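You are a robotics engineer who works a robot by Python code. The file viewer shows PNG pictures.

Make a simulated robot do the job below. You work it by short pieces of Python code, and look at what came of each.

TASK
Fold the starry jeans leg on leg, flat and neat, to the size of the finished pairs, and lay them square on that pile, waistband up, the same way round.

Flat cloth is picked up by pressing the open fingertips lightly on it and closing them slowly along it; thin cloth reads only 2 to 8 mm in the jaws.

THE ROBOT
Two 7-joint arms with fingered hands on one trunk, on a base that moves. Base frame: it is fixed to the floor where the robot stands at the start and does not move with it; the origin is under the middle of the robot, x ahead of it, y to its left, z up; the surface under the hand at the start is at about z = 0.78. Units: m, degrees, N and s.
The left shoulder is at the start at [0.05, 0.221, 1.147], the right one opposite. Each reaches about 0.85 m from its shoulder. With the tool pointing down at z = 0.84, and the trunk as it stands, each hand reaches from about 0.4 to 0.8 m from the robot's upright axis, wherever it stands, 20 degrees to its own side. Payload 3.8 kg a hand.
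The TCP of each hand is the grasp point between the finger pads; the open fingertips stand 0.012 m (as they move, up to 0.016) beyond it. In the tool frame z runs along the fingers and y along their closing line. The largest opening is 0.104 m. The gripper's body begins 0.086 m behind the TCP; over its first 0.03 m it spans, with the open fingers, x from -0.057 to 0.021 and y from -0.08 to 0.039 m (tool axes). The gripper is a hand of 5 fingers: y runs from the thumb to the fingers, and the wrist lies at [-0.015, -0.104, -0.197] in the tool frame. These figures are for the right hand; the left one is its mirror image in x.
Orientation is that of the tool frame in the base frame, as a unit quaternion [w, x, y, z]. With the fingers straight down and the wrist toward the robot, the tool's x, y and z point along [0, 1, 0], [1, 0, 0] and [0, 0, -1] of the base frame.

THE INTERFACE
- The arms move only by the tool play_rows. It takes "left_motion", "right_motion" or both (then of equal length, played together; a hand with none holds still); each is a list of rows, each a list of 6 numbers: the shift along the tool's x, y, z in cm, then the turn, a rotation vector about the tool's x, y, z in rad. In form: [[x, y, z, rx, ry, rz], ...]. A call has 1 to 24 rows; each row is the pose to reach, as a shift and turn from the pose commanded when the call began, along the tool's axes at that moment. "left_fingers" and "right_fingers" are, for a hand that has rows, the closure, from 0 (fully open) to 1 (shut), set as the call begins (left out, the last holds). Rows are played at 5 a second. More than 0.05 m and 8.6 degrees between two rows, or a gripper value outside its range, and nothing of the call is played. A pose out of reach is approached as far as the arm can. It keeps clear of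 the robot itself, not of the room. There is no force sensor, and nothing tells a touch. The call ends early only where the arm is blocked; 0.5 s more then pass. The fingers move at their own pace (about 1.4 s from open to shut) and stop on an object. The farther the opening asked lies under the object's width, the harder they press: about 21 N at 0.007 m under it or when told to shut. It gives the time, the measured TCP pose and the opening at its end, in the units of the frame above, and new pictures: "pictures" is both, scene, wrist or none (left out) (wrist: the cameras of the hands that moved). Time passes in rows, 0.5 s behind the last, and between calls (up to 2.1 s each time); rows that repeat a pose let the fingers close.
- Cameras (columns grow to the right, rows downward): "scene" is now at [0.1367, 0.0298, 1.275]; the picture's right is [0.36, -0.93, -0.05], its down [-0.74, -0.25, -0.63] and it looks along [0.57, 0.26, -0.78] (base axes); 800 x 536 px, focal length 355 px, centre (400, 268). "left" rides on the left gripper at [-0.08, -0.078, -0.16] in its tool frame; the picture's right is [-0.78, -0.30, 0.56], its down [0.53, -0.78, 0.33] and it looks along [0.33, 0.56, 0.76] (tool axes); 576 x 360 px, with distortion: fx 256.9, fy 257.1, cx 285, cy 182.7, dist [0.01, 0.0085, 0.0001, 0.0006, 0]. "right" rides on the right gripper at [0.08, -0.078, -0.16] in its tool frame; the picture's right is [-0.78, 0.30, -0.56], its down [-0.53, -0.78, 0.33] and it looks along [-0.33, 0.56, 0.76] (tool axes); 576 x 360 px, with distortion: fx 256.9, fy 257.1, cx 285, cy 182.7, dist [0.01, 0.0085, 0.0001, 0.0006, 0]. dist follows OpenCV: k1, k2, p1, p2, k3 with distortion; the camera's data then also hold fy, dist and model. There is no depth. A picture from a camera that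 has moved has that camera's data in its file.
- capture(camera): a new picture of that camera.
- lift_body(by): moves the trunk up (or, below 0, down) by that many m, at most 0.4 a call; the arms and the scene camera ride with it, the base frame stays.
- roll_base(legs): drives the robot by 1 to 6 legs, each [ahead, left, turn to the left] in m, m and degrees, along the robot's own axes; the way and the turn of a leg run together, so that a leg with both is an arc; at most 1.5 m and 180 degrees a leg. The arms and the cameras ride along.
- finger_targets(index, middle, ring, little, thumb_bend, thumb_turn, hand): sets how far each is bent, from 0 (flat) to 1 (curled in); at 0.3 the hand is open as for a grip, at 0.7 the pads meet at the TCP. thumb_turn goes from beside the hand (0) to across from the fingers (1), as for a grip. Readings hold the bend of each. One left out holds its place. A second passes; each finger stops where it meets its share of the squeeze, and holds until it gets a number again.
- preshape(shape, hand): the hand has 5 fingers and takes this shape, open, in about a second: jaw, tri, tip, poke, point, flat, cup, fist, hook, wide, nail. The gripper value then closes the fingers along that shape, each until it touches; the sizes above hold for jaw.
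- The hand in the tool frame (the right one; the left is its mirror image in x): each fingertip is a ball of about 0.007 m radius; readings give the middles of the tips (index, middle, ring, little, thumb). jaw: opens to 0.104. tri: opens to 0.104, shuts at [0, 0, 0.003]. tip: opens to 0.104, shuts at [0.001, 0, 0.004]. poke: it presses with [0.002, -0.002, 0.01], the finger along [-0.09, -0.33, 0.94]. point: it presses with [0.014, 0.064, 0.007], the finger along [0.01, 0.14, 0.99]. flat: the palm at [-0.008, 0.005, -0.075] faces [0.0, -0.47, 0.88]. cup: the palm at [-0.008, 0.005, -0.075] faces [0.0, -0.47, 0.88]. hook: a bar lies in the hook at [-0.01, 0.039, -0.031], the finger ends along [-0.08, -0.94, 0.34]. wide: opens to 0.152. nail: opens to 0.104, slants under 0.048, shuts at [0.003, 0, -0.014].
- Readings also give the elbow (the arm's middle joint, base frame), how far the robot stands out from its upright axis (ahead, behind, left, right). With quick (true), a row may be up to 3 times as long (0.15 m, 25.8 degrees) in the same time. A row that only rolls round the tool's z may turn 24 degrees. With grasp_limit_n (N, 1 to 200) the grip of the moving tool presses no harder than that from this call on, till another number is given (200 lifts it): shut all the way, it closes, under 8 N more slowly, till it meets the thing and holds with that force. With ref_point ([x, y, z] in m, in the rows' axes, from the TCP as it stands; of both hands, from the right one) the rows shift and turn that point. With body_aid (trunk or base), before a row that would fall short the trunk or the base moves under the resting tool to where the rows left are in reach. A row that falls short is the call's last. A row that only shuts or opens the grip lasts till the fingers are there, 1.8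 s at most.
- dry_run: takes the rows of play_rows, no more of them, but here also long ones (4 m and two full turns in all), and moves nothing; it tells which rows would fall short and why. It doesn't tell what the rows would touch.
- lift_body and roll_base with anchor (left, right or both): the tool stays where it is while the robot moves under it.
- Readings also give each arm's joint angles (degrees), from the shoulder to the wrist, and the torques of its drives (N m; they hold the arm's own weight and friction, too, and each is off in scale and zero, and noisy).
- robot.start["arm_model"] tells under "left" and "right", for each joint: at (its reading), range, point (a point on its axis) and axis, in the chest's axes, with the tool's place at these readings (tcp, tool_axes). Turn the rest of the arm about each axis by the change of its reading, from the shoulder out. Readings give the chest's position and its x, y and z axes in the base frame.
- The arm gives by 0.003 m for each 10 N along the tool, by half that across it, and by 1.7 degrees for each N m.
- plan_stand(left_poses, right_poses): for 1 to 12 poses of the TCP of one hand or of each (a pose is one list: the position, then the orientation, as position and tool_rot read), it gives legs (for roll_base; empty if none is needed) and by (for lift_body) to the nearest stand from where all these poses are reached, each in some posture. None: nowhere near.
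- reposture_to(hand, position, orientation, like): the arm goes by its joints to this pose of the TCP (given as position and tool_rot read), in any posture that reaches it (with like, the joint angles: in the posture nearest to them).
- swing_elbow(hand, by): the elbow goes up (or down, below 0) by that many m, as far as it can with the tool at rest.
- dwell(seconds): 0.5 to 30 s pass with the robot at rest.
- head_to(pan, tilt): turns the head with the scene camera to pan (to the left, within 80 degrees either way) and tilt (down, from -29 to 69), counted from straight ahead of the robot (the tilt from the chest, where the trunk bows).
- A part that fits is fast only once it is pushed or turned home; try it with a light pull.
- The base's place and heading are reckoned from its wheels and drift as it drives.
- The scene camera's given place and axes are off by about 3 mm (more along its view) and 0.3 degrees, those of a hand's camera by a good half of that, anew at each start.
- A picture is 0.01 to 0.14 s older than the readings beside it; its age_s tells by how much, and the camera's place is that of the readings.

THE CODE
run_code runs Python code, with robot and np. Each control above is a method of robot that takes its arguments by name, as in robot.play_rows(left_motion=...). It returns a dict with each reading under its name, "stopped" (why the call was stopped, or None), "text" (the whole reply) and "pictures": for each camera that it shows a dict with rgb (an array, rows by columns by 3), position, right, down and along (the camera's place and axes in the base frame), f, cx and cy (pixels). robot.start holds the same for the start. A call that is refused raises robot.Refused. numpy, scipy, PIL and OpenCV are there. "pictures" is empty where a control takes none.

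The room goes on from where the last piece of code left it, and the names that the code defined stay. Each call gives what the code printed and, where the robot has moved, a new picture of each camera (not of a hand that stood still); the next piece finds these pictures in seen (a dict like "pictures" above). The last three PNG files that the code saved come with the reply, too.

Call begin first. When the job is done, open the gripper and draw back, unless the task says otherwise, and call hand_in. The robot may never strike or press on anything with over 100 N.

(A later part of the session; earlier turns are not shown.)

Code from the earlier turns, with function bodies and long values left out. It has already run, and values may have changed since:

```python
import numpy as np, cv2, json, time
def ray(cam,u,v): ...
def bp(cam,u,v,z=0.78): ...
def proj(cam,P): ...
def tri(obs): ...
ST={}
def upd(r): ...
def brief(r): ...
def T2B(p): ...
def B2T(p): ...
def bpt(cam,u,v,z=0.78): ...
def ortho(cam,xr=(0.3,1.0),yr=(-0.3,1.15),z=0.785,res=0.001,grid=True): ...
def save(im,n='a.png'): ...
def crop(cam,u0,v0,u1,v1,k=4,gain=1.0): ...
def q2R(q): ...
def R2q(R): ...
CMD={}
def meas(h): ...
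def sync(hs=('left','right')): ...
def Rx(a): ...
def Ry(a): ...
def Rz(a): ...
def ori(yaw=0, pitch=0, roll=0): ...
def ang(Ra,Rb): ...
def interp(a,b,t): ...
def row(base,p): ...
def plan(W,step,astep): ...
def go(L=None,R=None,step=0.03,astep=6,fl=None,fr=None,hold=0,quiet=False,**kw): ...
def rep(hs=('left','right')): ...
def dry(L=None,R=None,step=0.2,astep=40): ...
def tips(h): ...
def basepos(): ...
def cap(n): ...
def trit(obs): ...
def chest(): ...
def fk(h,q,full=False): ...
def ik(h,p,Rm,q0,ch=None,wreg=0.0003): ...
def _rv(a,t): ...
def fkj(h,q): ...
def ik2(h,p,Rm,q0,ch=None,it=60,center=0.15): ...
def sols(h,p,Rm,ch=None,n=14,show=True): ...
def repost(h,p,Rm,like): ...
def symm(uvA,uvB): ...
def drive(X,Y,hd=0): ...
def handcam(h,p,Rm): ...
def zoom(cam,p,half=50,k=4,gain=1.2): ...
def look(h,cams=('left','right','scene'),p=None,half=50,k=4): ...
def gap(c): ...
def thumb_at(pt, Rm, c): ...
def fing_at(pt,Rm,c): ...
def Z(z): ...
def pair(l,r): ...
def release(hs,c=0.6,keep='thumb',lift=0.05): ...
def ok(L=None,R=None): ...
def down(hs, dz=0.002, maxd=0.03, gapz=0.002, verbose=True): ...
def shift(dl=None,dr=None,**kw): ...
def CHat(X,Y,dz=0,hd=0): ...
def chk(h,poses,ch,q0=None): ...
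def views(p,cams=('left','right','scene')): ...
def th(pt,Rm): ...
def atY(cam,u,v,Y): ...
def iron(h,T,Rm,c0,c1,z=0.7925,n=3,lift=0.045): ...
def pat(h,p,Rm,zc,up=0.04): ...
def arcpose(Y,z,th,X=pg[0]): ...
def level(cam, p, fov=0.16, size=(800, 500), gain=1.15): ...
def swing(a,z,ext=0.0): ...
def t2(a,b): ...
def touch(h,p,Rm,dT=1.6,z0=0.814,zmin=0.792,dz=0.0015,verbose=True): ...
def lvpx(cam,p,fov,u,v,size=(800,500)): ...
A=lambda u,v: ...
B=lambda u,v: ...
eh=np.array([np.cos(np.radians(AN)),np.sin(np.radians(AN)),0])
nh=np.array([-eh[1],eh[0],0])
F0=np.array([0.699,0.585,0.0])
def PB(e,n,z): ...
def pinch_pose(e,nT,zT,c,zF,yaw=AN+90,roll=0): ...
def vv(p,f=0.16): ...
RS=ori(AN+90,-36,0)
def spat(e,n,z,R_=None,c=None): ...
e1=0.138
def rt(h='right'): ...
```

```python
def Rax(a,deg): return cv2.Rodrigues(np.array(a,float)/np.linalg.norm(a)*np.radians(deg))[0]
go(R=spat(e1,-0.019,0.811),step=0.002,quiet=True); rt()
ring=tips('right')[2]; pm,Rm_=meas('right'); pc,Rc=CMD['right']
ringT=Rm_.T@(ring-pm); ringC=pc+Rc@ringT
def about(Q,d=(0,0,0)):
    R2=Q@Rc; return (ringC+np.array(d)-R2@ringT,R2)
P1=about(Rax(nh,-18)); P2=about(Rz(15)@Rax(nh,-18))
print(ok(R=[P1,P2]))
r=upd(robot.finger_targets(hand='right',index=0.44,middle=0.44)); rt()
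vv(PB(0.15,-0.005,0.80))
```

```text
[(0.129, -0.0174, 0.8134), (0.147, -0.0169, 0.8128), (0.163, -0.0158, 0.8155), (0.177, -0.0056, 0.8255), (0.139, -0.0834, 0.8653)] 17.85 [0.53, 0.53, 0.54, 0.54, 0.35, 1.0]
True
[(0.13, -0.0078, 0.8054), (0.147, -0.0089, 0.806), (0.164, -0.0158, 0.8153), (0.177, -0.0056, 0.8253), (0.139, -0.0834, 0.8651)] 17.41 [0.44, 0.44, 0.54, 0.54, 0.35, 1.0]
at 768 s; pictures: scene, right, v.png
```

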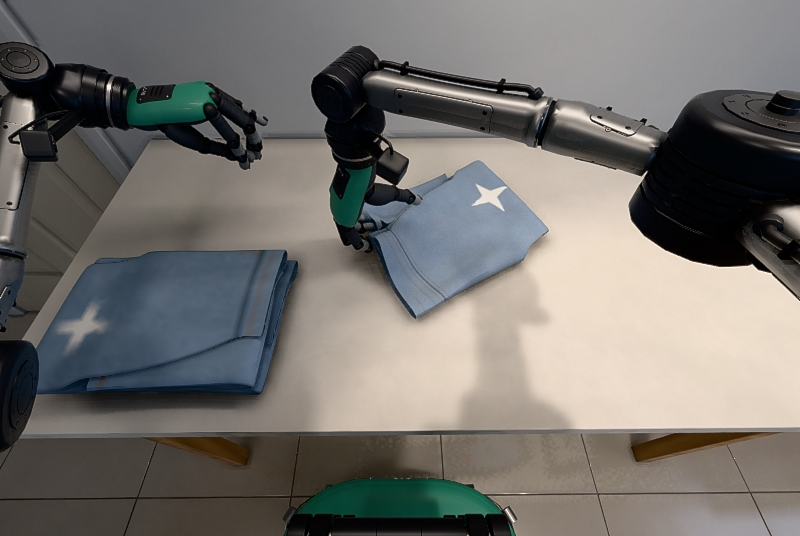

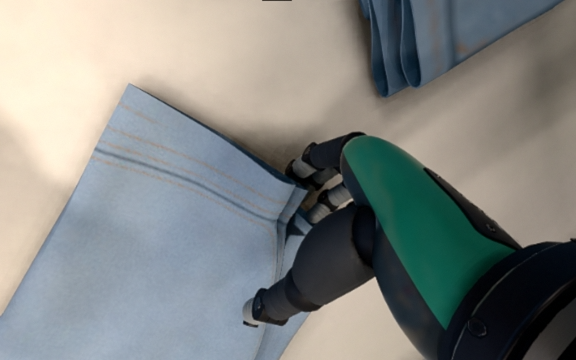

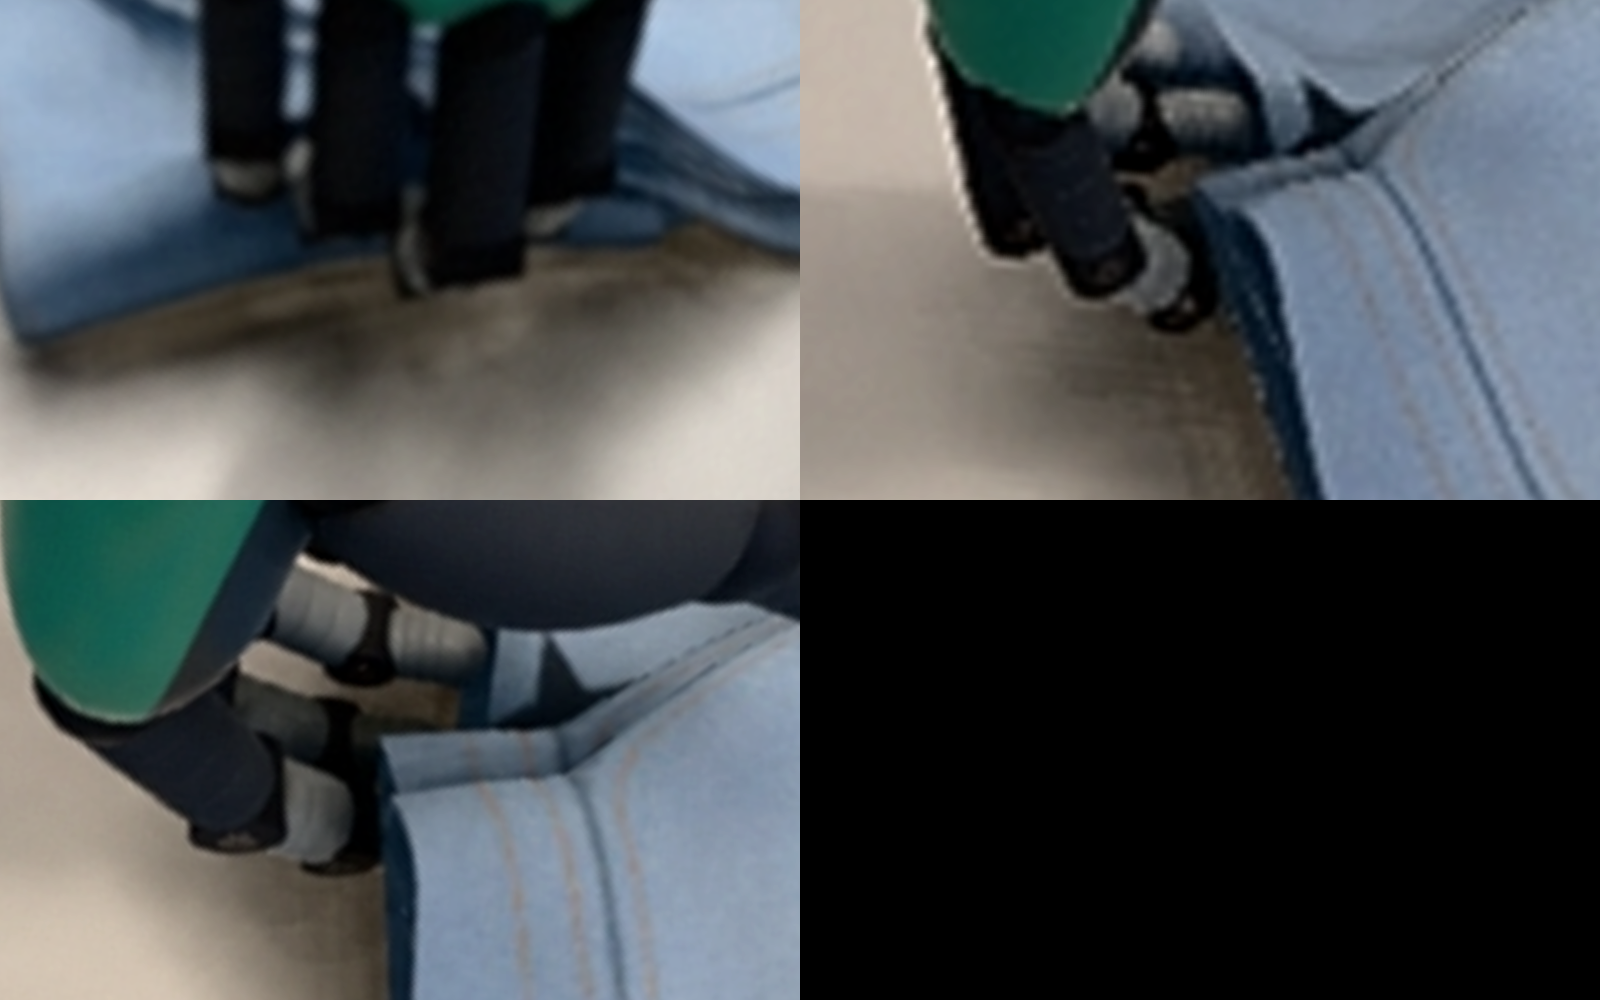

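```python
P1=about(Rax(nh,-26)); P2=about(Rz(14)@Rax(nh,-26)); P3=about(Rz(28)@Rax(nh,-26))
pm,Rm_=meas('right'); TT=[Rm_.T@(t-pm) for t in tips('right')]
def pred(P): print([(float(round((x-F0)@eh+0.23,3)),float(round((x-F0)@nh,4)),float(round(x[2],4))) for x in [P[0]+P[1]@t for t in TT]],'wrist',(P[0]+P[1]@np.array([-0.015,-0.104,-0.197])).round(3),'cam',(P[0]+P[1]@np.array([0.08,-0.078,-0.16])).round(3))
for P in (P1,P2,P3): pred(P)
print(ok(R=[P1,P2,P3])); chk('right',[P1,P2,P3],chest())
```

```text
[(0.139, -0.0086, 0.7894), (0.155, -0.0097, 0.7977), (0.166, -0.0167, 0.8129), (0.174, -0.0067, 0.8282), (0.122, -0.0852, 0.8462)] wrist [0.54  0.499 1.022] cam [0.482 0.47  0.939]
[(0.138, -0.0152, 0.7894), (0.154, -0.0125, 0.7977), (0.166, -0.0167, 0.8129), (0.171, -0.005, 0.8282), (0.14, -0.0936, 0.8462)] wrist [0.554 0.474 1.022] cam [0.504 0.431 0.939]
[(0.139, -0.0219, 0.7894), (0.153, -0.0155, 0.7977), (0.166, -0.0167, 0.8129), (0.168, -0.004, 0.8282), (0.159, -0.0975, 0.8462)] wrist [0.573 0.453 1.022] cam [0.535 0.4   0.939]
True
   right [0.629 0.507 0.817] [ 77.  23. -82. 100.  50. -74. -40.] err 0.000 margin 41 [0.43 0.19 1.02]
   right [0.638 0.503 0.817] [ 74.  26. -78. 100.  55. -71. -59.] err 0.000 margin 44 [0.42 0.18 1.01]
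   right [0.648 0.502 0.817] [ 73.  28. -76.  97.  63. -68. -78.] err 0.000 margin 47 [0.41 0.17 1.01]
at 768 s; pictures: scene
```

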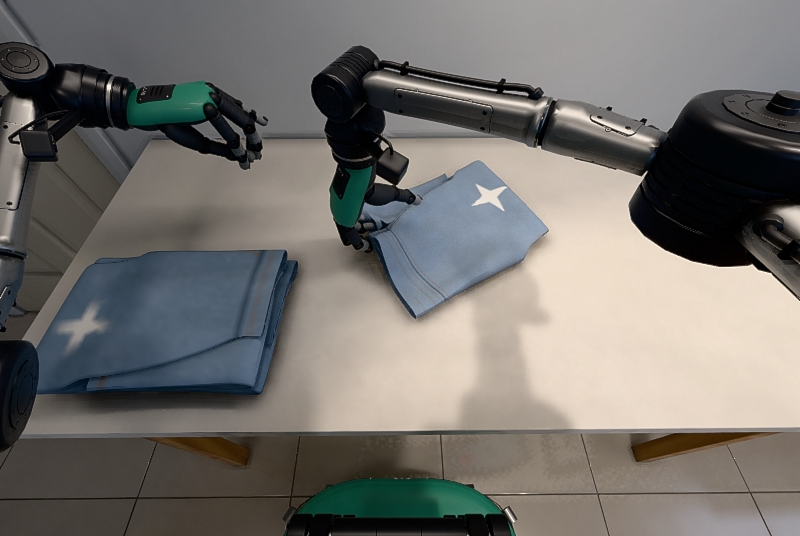

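```python
Ps=[about(Rax(nh,-a)) for a in (9,18,26)]
go(R=Ps,step=0.004,astep=3,quiet=True); rt()
vv(PB(0.15,-0.01,0.80))
```

```text
[(0.139, -0.0066, 0.7909), (0.155, -0.0068, 0.7981), (0.166, -0.0144, 0.8145), (0.174, -0.0041, 0.8295), (0.122, -0.0822, 0.8488)] 15.74 [0.44, 0.44, 0.54, 0.54, 0.35, 1.0]
at 770 s; pictures: scene, right, v.png
```

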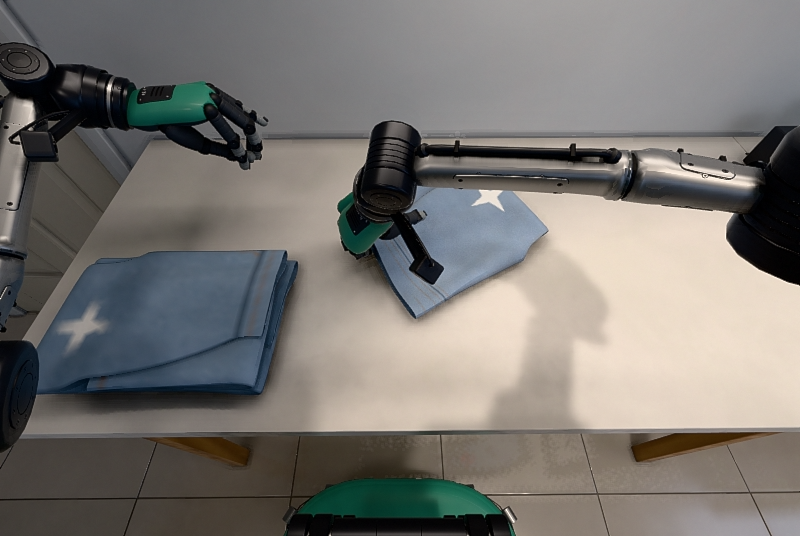

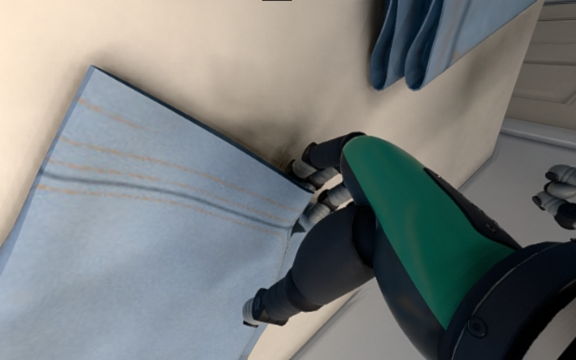

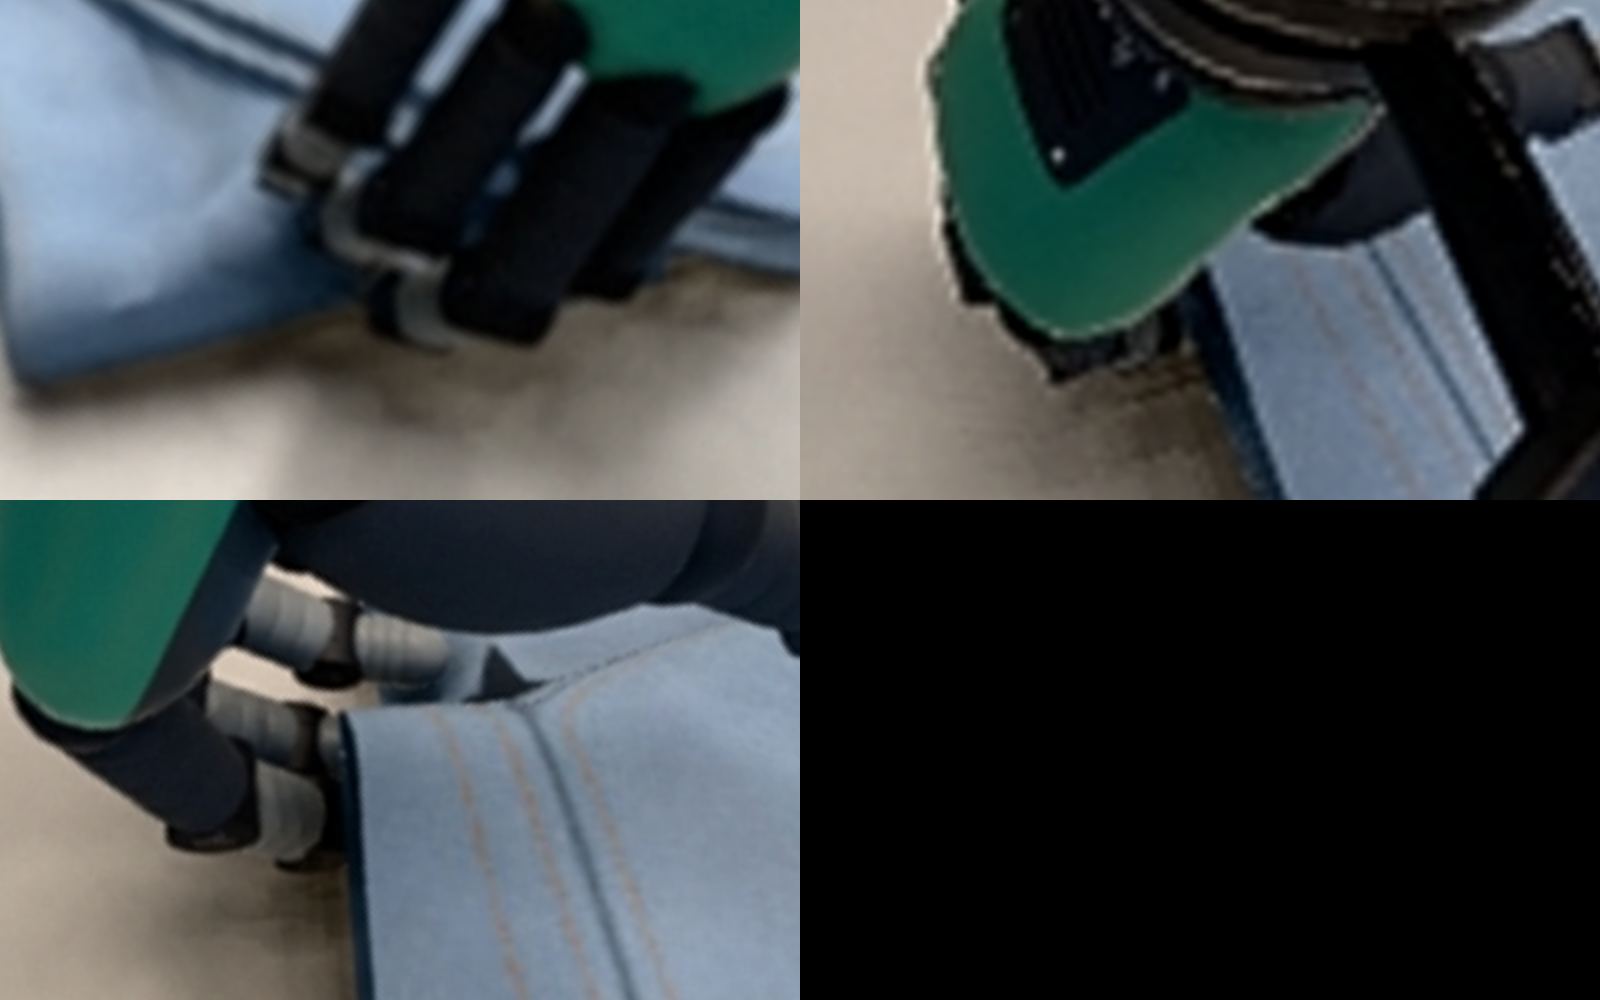

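```python
rr=cap('right'); ll=cap('left'); pv=PB(0.15,-0.01,0.80)
def en(x): return (float(round((x-F0)@eh+0.23,3)),float(round((x-F0)@nh,4)),float(round(x[2],4)))
for uv in [(495,148),(385,197),(342,213)]:
    print(uv,[en(bpt(*lvpx(rr,pv,0.16,*uv),z)) for z in (0.79,0.80,0.81,0.82)])
for uv in [(25,385),(200,345),(350,297),(655,280)]:
    print(uv,[en(bpt(*lvpx(ll,pv,0.16,*uv),z)) for z in (0.785,0.79,0.80)])
save(np.hstack([level(rr,PB(0.16,-0.005,0.805),0.08,gain=1.8),level(ll,PB(0.15,-0.005,0.80),0.12,gain=1.8)]),'v.png')
```

```text
(495, 148) [(0.199, -0.0351, 0.79), (0.185, -0.0329, 0.8), (0.17, -0.0308, 0.81), (0.156, -0.0286, 0.82)]
(385, 197) [(0.181, -0.0079, 0.79), (0.168, -0.0076, 0.8), (0.154, -0.0072, 0.81), (0.141, -0.0069, 0.82)]
(342, 213) [(0.175, 0.0018, 0.79), (0.162, 0.0015, 0.8), (0.15, 0.0012, 0.81), (0.137, 0.0009, 0.82)]
(25, 385) [(0.227, -0.0061, 0.785), (0.227, 0.0001, 0.79), (0.227, 0.0126, 0.8)]
(200, 345) [(0.192, -0.0094, 0.785), (0.192, -0.0031, 0.79), (0.194, 0.0095, 0.8)]
(350, 297) [(0.159, -0.0169, 0.785), (0.16, -0.0104, 0.79), (0.163, 0.0024, 0.8)]
(655, 280) [(0.096, -0.0057, 0.785), (0.099, 0.0005, 0.79), (0.105, 0.0129, 0.8)]
at 770 s; pictures: v.png
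```

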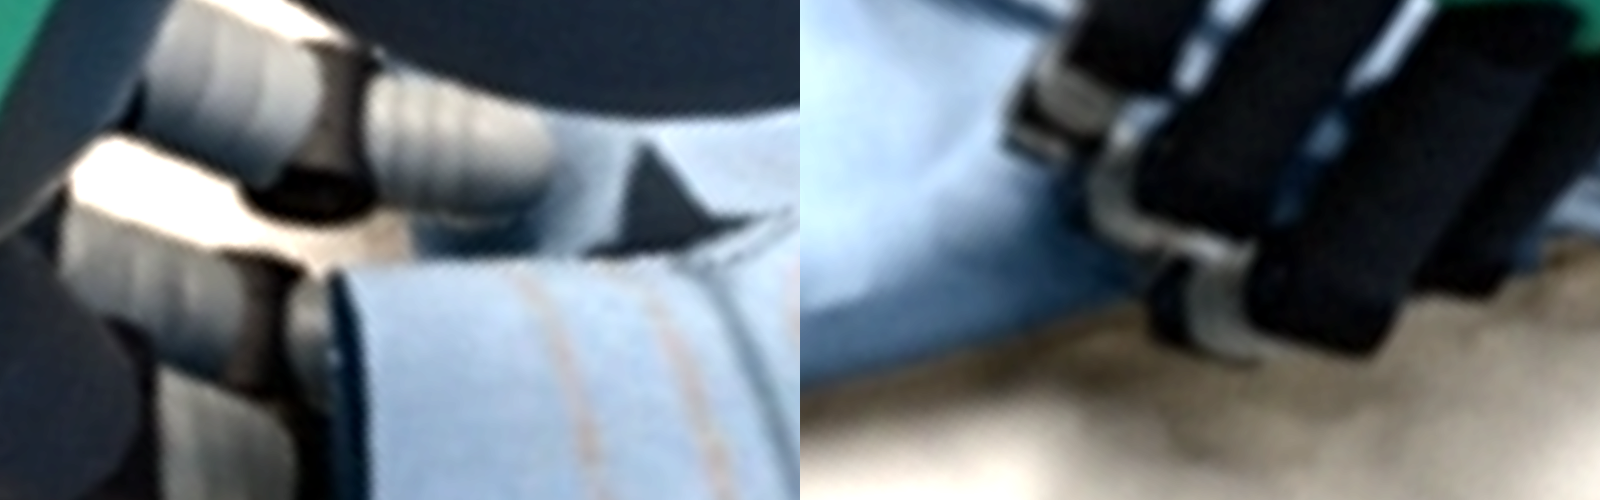

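```python
shift(dr=0.03*nh+Z(0.002),step=0.004,quiet=True)
go(R=(CMD['right'][0]+Z(0.06)+0.005*nh,RS),step=0.01,astep=5,quiet=True)
go(R=[((0.66,0.45,0.93),ori(85,-10)),((0.68,0.26,0.96),ori(40,3))],fr=1.0,quiet=True)
s=cap('scene'); ll=cap('left'); save(ortho(s,(0.45,0.9),(0.2,0.65),0.805,0.0005),'o.png')
save(np.hstack([level(ll,(0.62,0.52,0.80),0.28),level(s,(0.62,0.50,0.80),0.28)]),'v.png')
```

```text
at 777 s; pictures: scene, right, o.png, v.png
```

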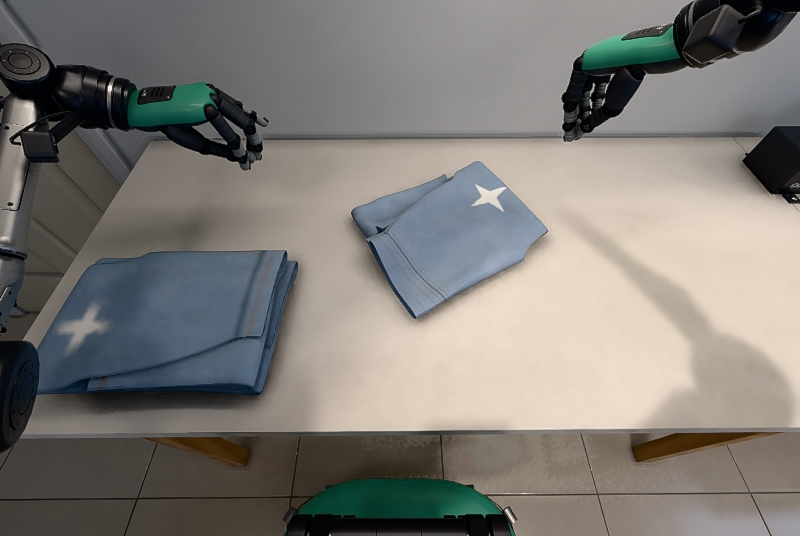

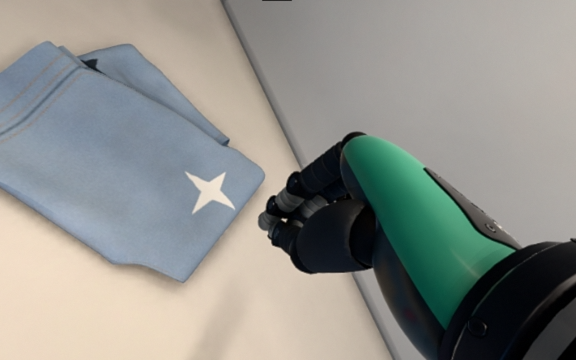

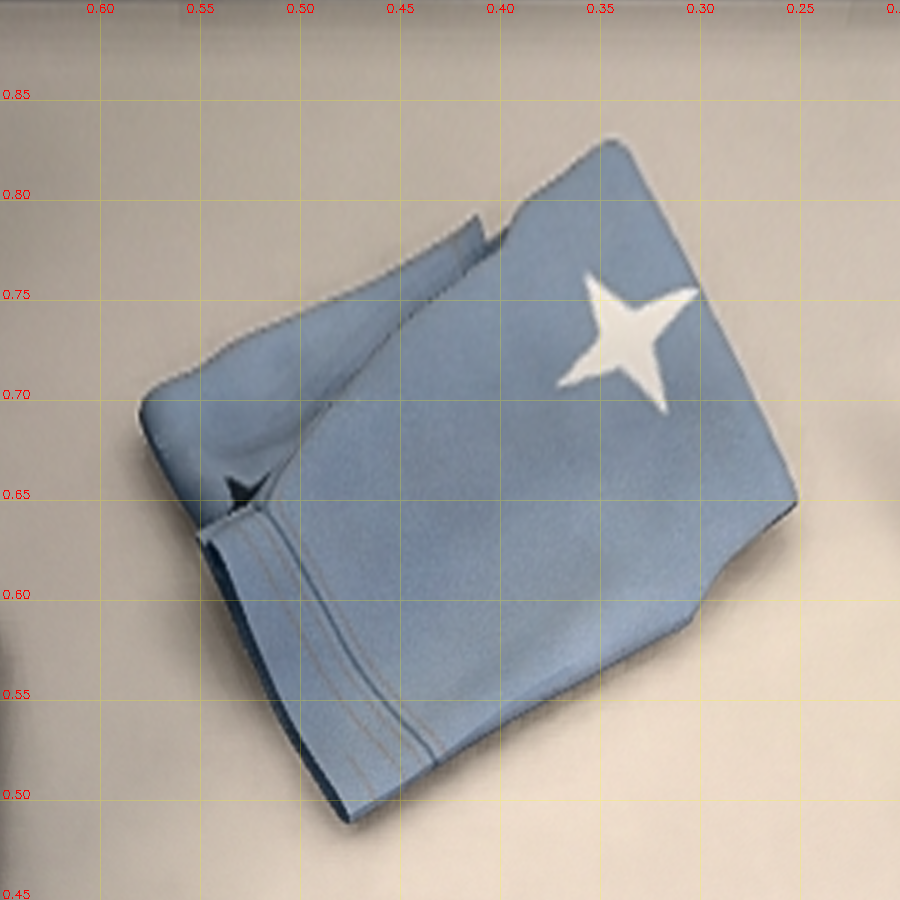

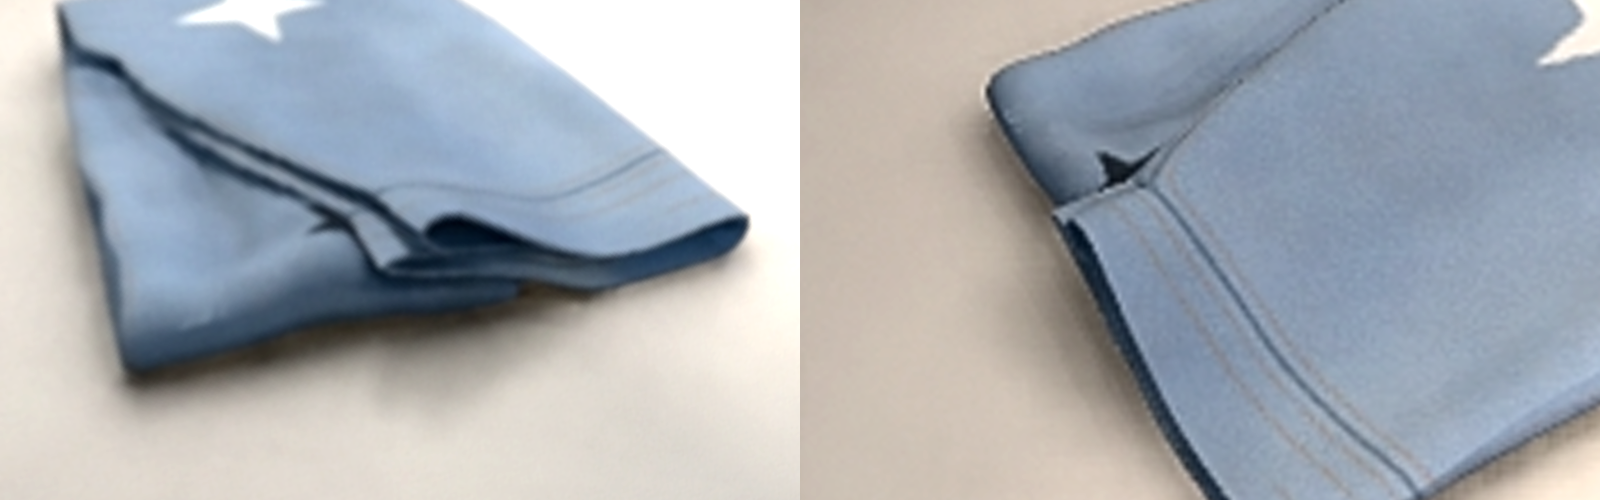

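```python
WL=[((0.66,0.72,0.99),ori(-70,22)),((0.62,0.70,1.02),ori(-60,18))]
if ok(L=WL): go(L=WL,quiet=True)
drive(0.0,0.57,0); rep(['left','right'])
s=cap('scene'); save(ortho(s,(0.3,0.9),(0.2,0.8),0.803,0.0006),'o.png')
```

```text
None (array([0.0028, 0.5684]), np.float64(-0.6999999999999993))
left t=780.8 p [0.5133 0.7672 1.0178] d(mm) [0. 0. 0.] da 0.0 w 0.0001 bend [0.74, 0.67, 0.71, 0.45, 0.73, 1.0] q [42.2, 42.2, -2.6, 109.9, 85.7, -86.4, -26.6] elb [0.2072 0.9822 0.9604]
right t=780.8 p [0.5726 0.3304 0.9649] d(mm) [0. 0. 0.] da 0.0 w 0.0 bend [0.72, 0.71, 0.71, 0.71, 0.74, 1.0] q [82.1, 63.9, -63.5, 100.2, 88.5, -62.2, -7.4] elb [0.2075 0.0944 1.0917]
at 781 s; pictures: scene, right, left, o.png
```

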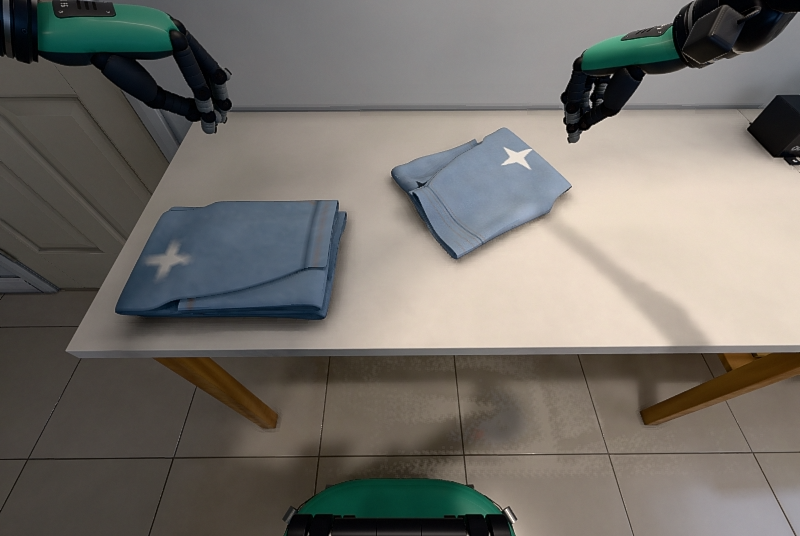

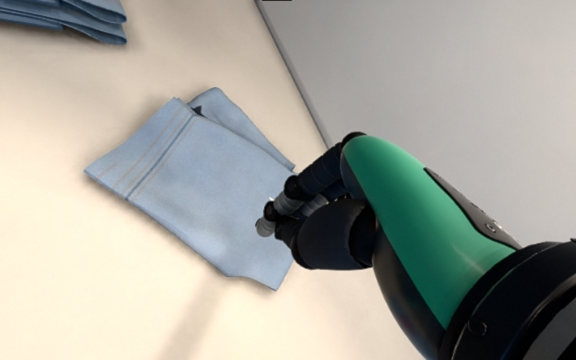

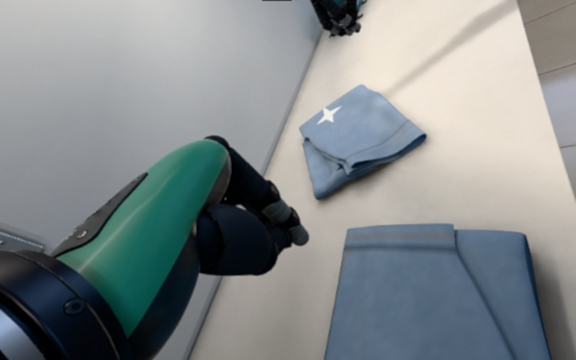

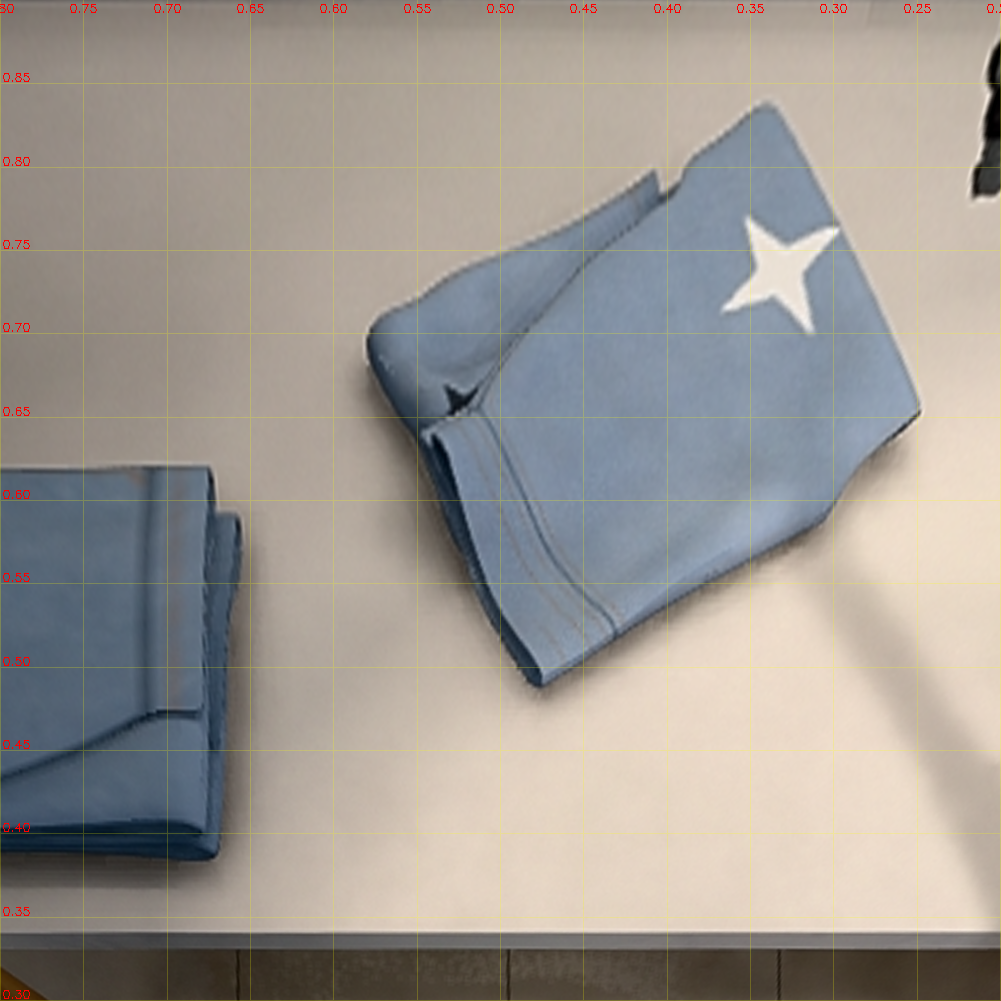

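```python
F0=np.array([0.699,0.582,0.0])
C0=PB(0.203,-0.040,0.0); Y0=18.0; ph0=82.0
def tract(s0,s1,z,L=0.216,n=None,dirn=180):
    out=[]
    for s_ in np.linspace(s0,s1,(n or int(round((s1-s0)/0.02)))+1)[1:]:
        th=2*np.degrees(np.arctan(np.tan(np.radians(dirn-ph0)/2)*np.exp(-s_/L)))
        rot=(dirn-ph0)-th
        out.append((np.array([C0[0]-s_,C0[1],z]),ori(Y0+rot,0)))
    return out
W=[((0.66,0.45,0.90),ori(25,2)),(C0+Z(0.84),ori(Y0,0))]
print(C0, ok(R=W+[(C0+Z(0.795),ori(Y0,0))]+tract(0,0.32,0.795,n=8)))
go(R=W,quiet=True)
go(R=(C0+Z(0.808),ori(Y0,0)),step=0.008,quiet=True)
go(R=(C0+Z(0.795),ori(Y0,0)),step=0.002,hold=1); print(ST['right_joint torques'][:4])
go(R=tract(0,0.10,0.795),step=0.006,astep=2.5); print(ST['right_joint torques'][:4])
s=cap('scene'); save(ortho(s,(0.3,0.9),(0.2,0.8),0.803,0.0006),'o.png')
save(np.hstack([level(cap('left'),(0.58,0.45,0.80),0.45),level(cap('right'),(0.55,0.48,0.80),0.3)]),'v.png')
```

```text
[0.6923 0.5342 0.    ] True
right t=786.3 p [0.6924 0.5347 0.7993] d(mm) [0.1 0.5 4.3] da 0.2 w 0.0 bend [0.72, 0.71, 0.72, 0.72, 0.74, 1.0] q [79.8, 15.8, -78.2, 58.6, 53.0, -51.7, 30.2] elb [0.3351 0.2941 1.0318]
[13.24, -1.36, 2.77, 3.57]
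right t=790.7 p [0.5938 0.5358 0.7993] d(mm) [1.5 1.6 4.3] da 0.9 w 0.0 bend [0.72, 0.71, 0.72, 0.72, 0.74, 1.0] q [75.9, 32.6, -78.9, 86.1, 63.8, -49.4, 10.3] elb [0.301 0.214 1.023]
[10.7, 0.66, 3.29, 4.01]
at 792 s; pictures: scene, right, o.png, v.png
```

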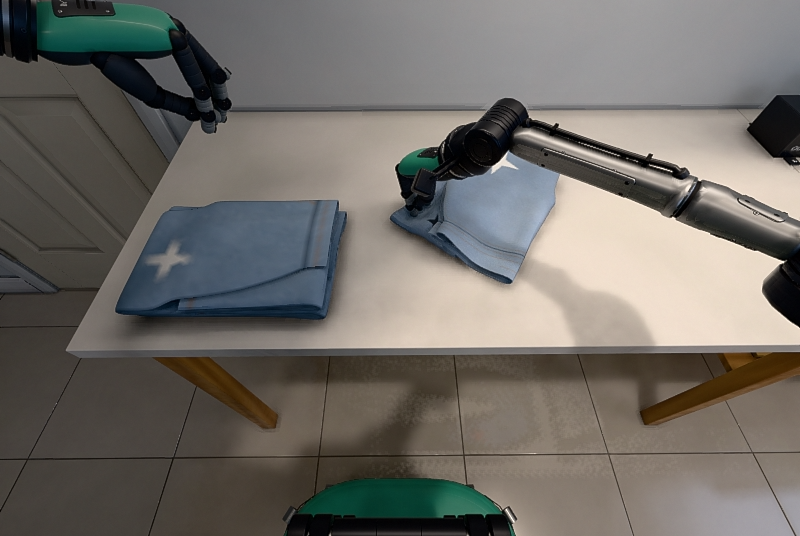

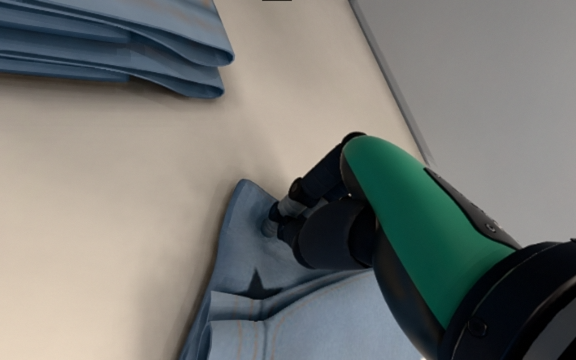

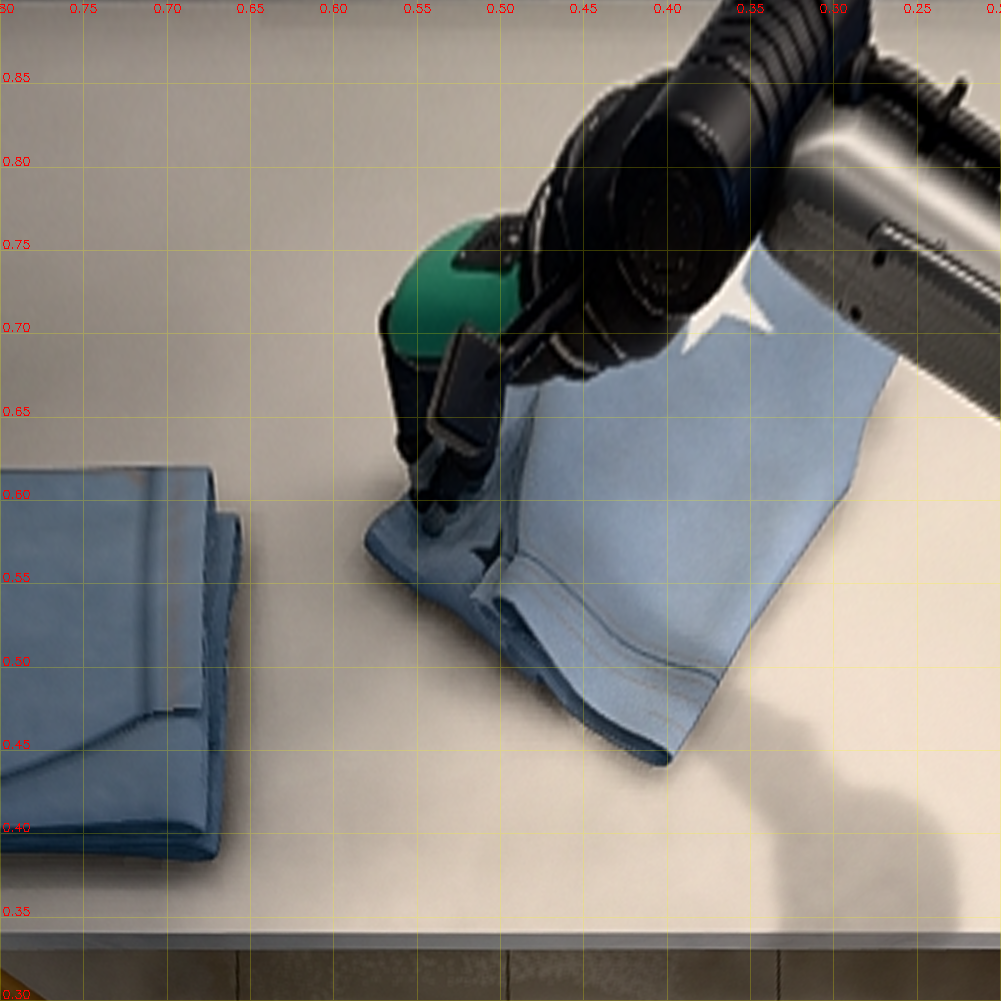

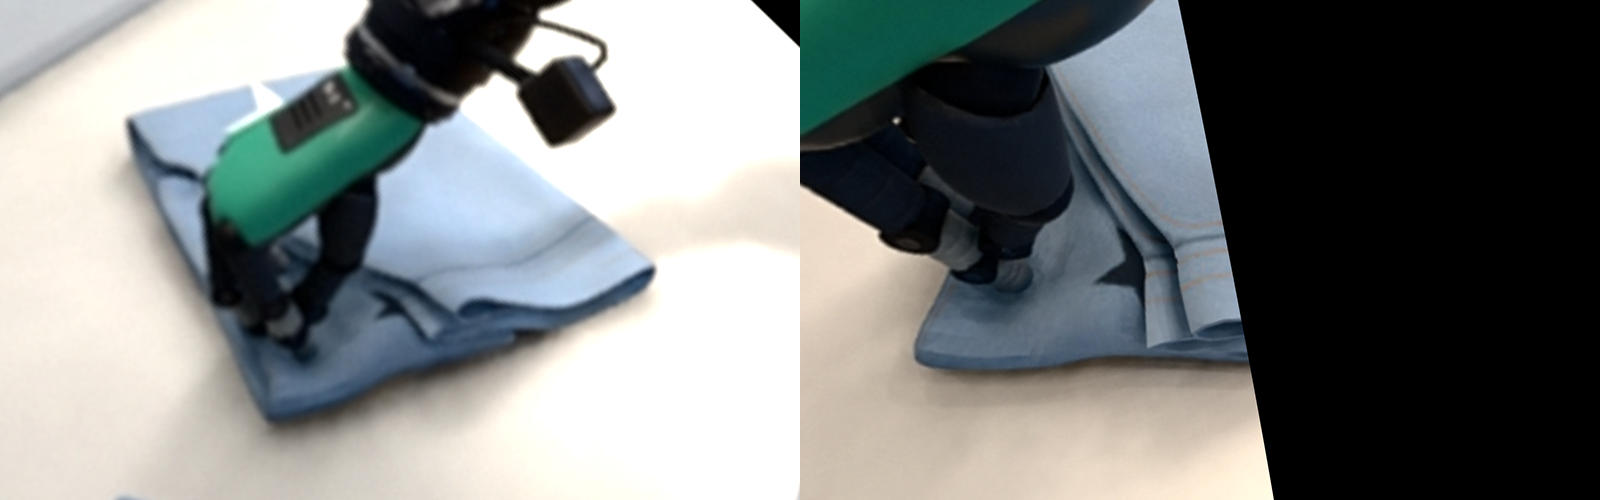

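```python
go(R=tract(0.10,0.21,0.795),step=0.006,astep=2.5); print(ST['right_joint torques'][:4])
s=cap('scene'); save(ortho(s,(0.3,0.9),(0.2,0.8),0.803,0.0006),'o.png')
save(np.hstack([level(cap('left'),(0.52,0.45,0.80),0.45),level(cap('right'),(0.46,0.50,0.80),0.3)]),'v.png')
```

```text
right t=798.0 p [0.4828 0.5361 0.8003] d(mm) [0.6 1.9 5.3] da 0.5 w 0.0 bend [0.72, 0.71, 0.72, 0.72, 0.74, 1.0] q [73.0, 43.7, -79.9, 104.7, 76.7, -49.7, -12.5] elb [0.2661 0.1669 1.0265]
[9.22, 0.86, 3.12, 4.58]
at 799 s; pictures: scene, right, o.png, v.png
```

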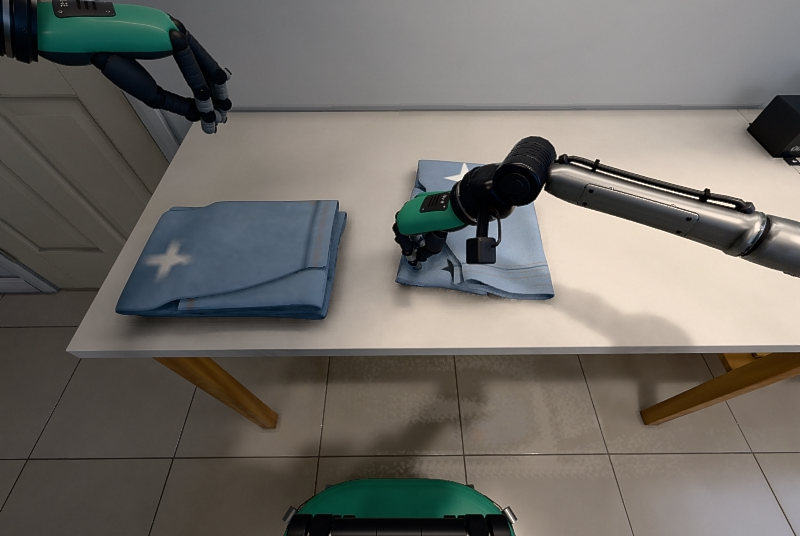

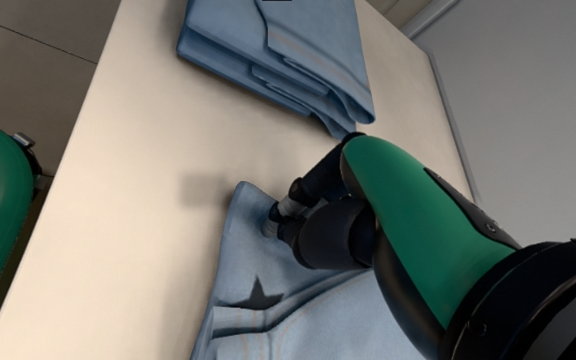

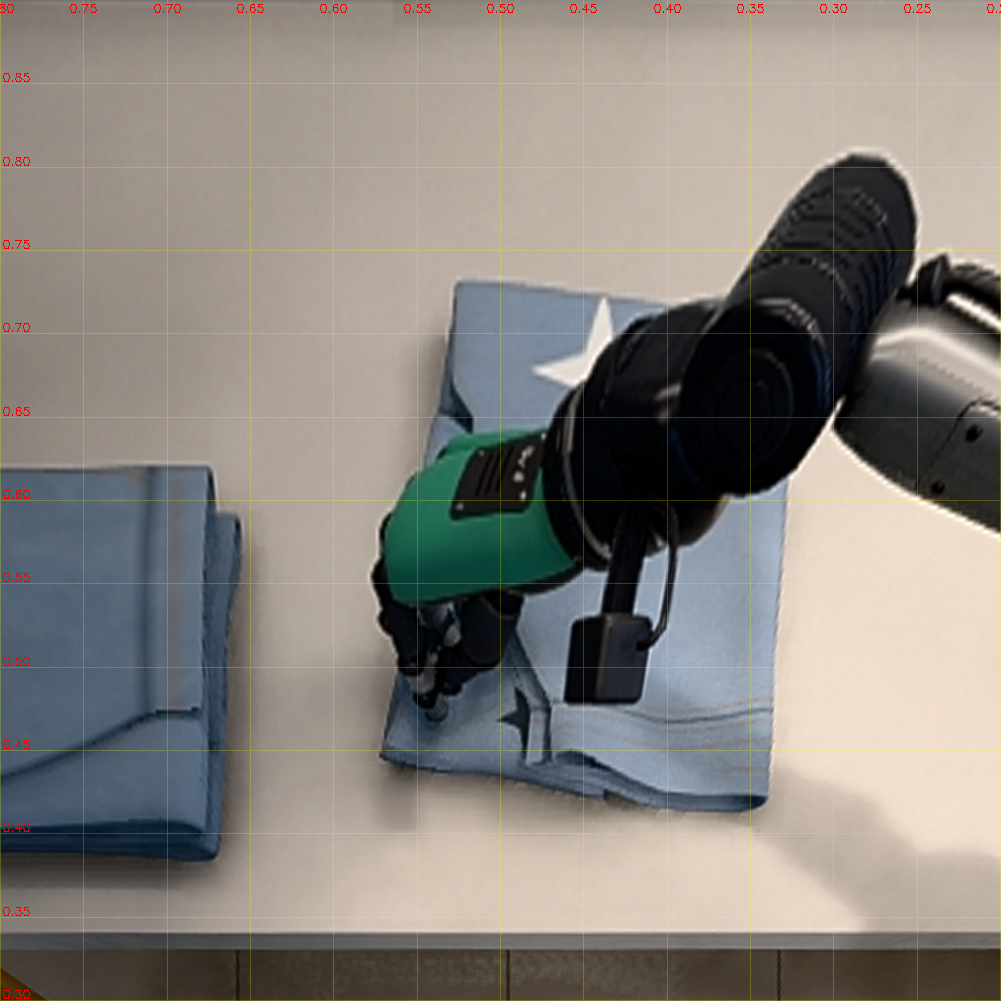

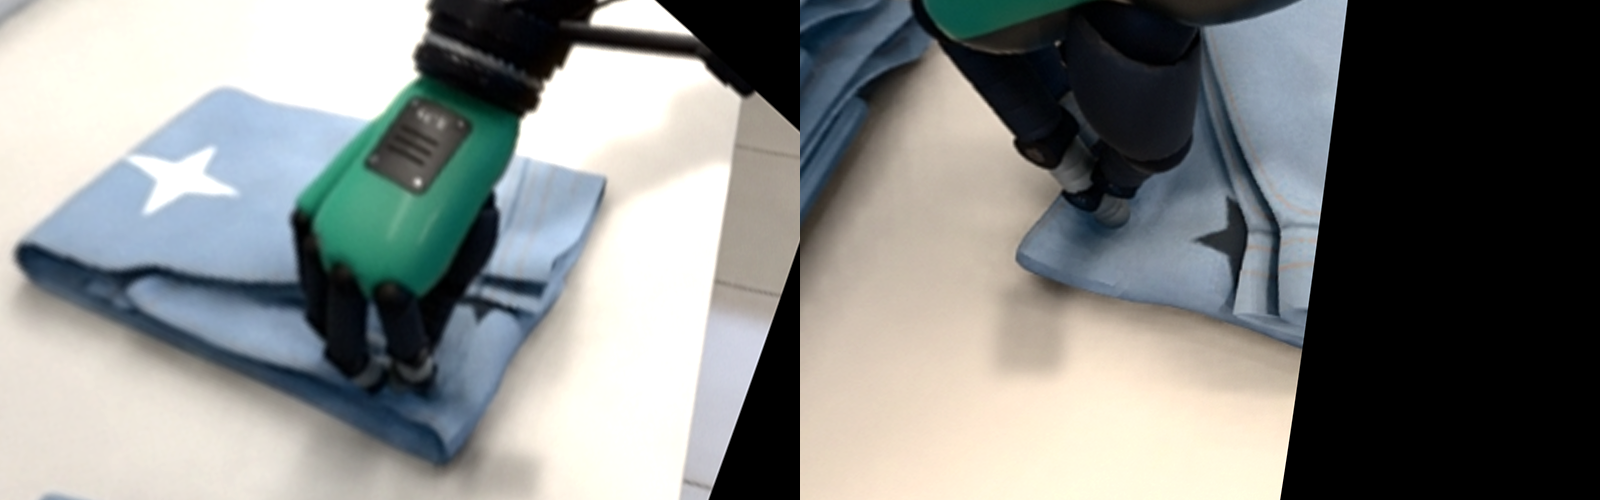

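```python
p0,R0_=CMD['right']; 
yaw_now=np.degrees(np.arctan2(R0_[1,1],R0_[0,1])); print(yaw_now)
W=[(np.array([p0[0]-0.058,p0[1]+0.018,0.795]),ori(yaw_now+4,0)),(np.array([0.365,p0[1]+0.036,0.795]),ori(yaw_now+7,0))]
if ok(R=W): go(R=W,step=0.006,astep=2.5)
shift(dr=(0,0,0.05),step=0.008,quiet=True)
go(R=[((0.42,0.40,0.93),ori(60,3)),((0.50,0.20,0.96),ori(40,5))],quiet=True)
s=cap('scene'); save(ortho(s,(0.25,0.75),(0.25,0.8),0.803,0.0005),'o.png')
save(np.hstack([level(cap('left'),(0.42,0.47,0.80),0.40),level(s,(0.35,0.47,0.80),0.28)]),'v.png')
```

```text
68.97063181008373
right t=805.9 p [0.3674 0.5714 0.7993] d(mm) [2.4 1.2 4.3] da 0.7 w 0.0 bend [0.72, 0.71, 0.72, 0.72, 0.74, 1.0] q [69.4, 46.7, -83.6, 124.7, 63.0, -51.3, 1.3] elb [0.2531 0.1515 1.0206]
at 812 s; pictures: scene, right, o.png, v.png
```

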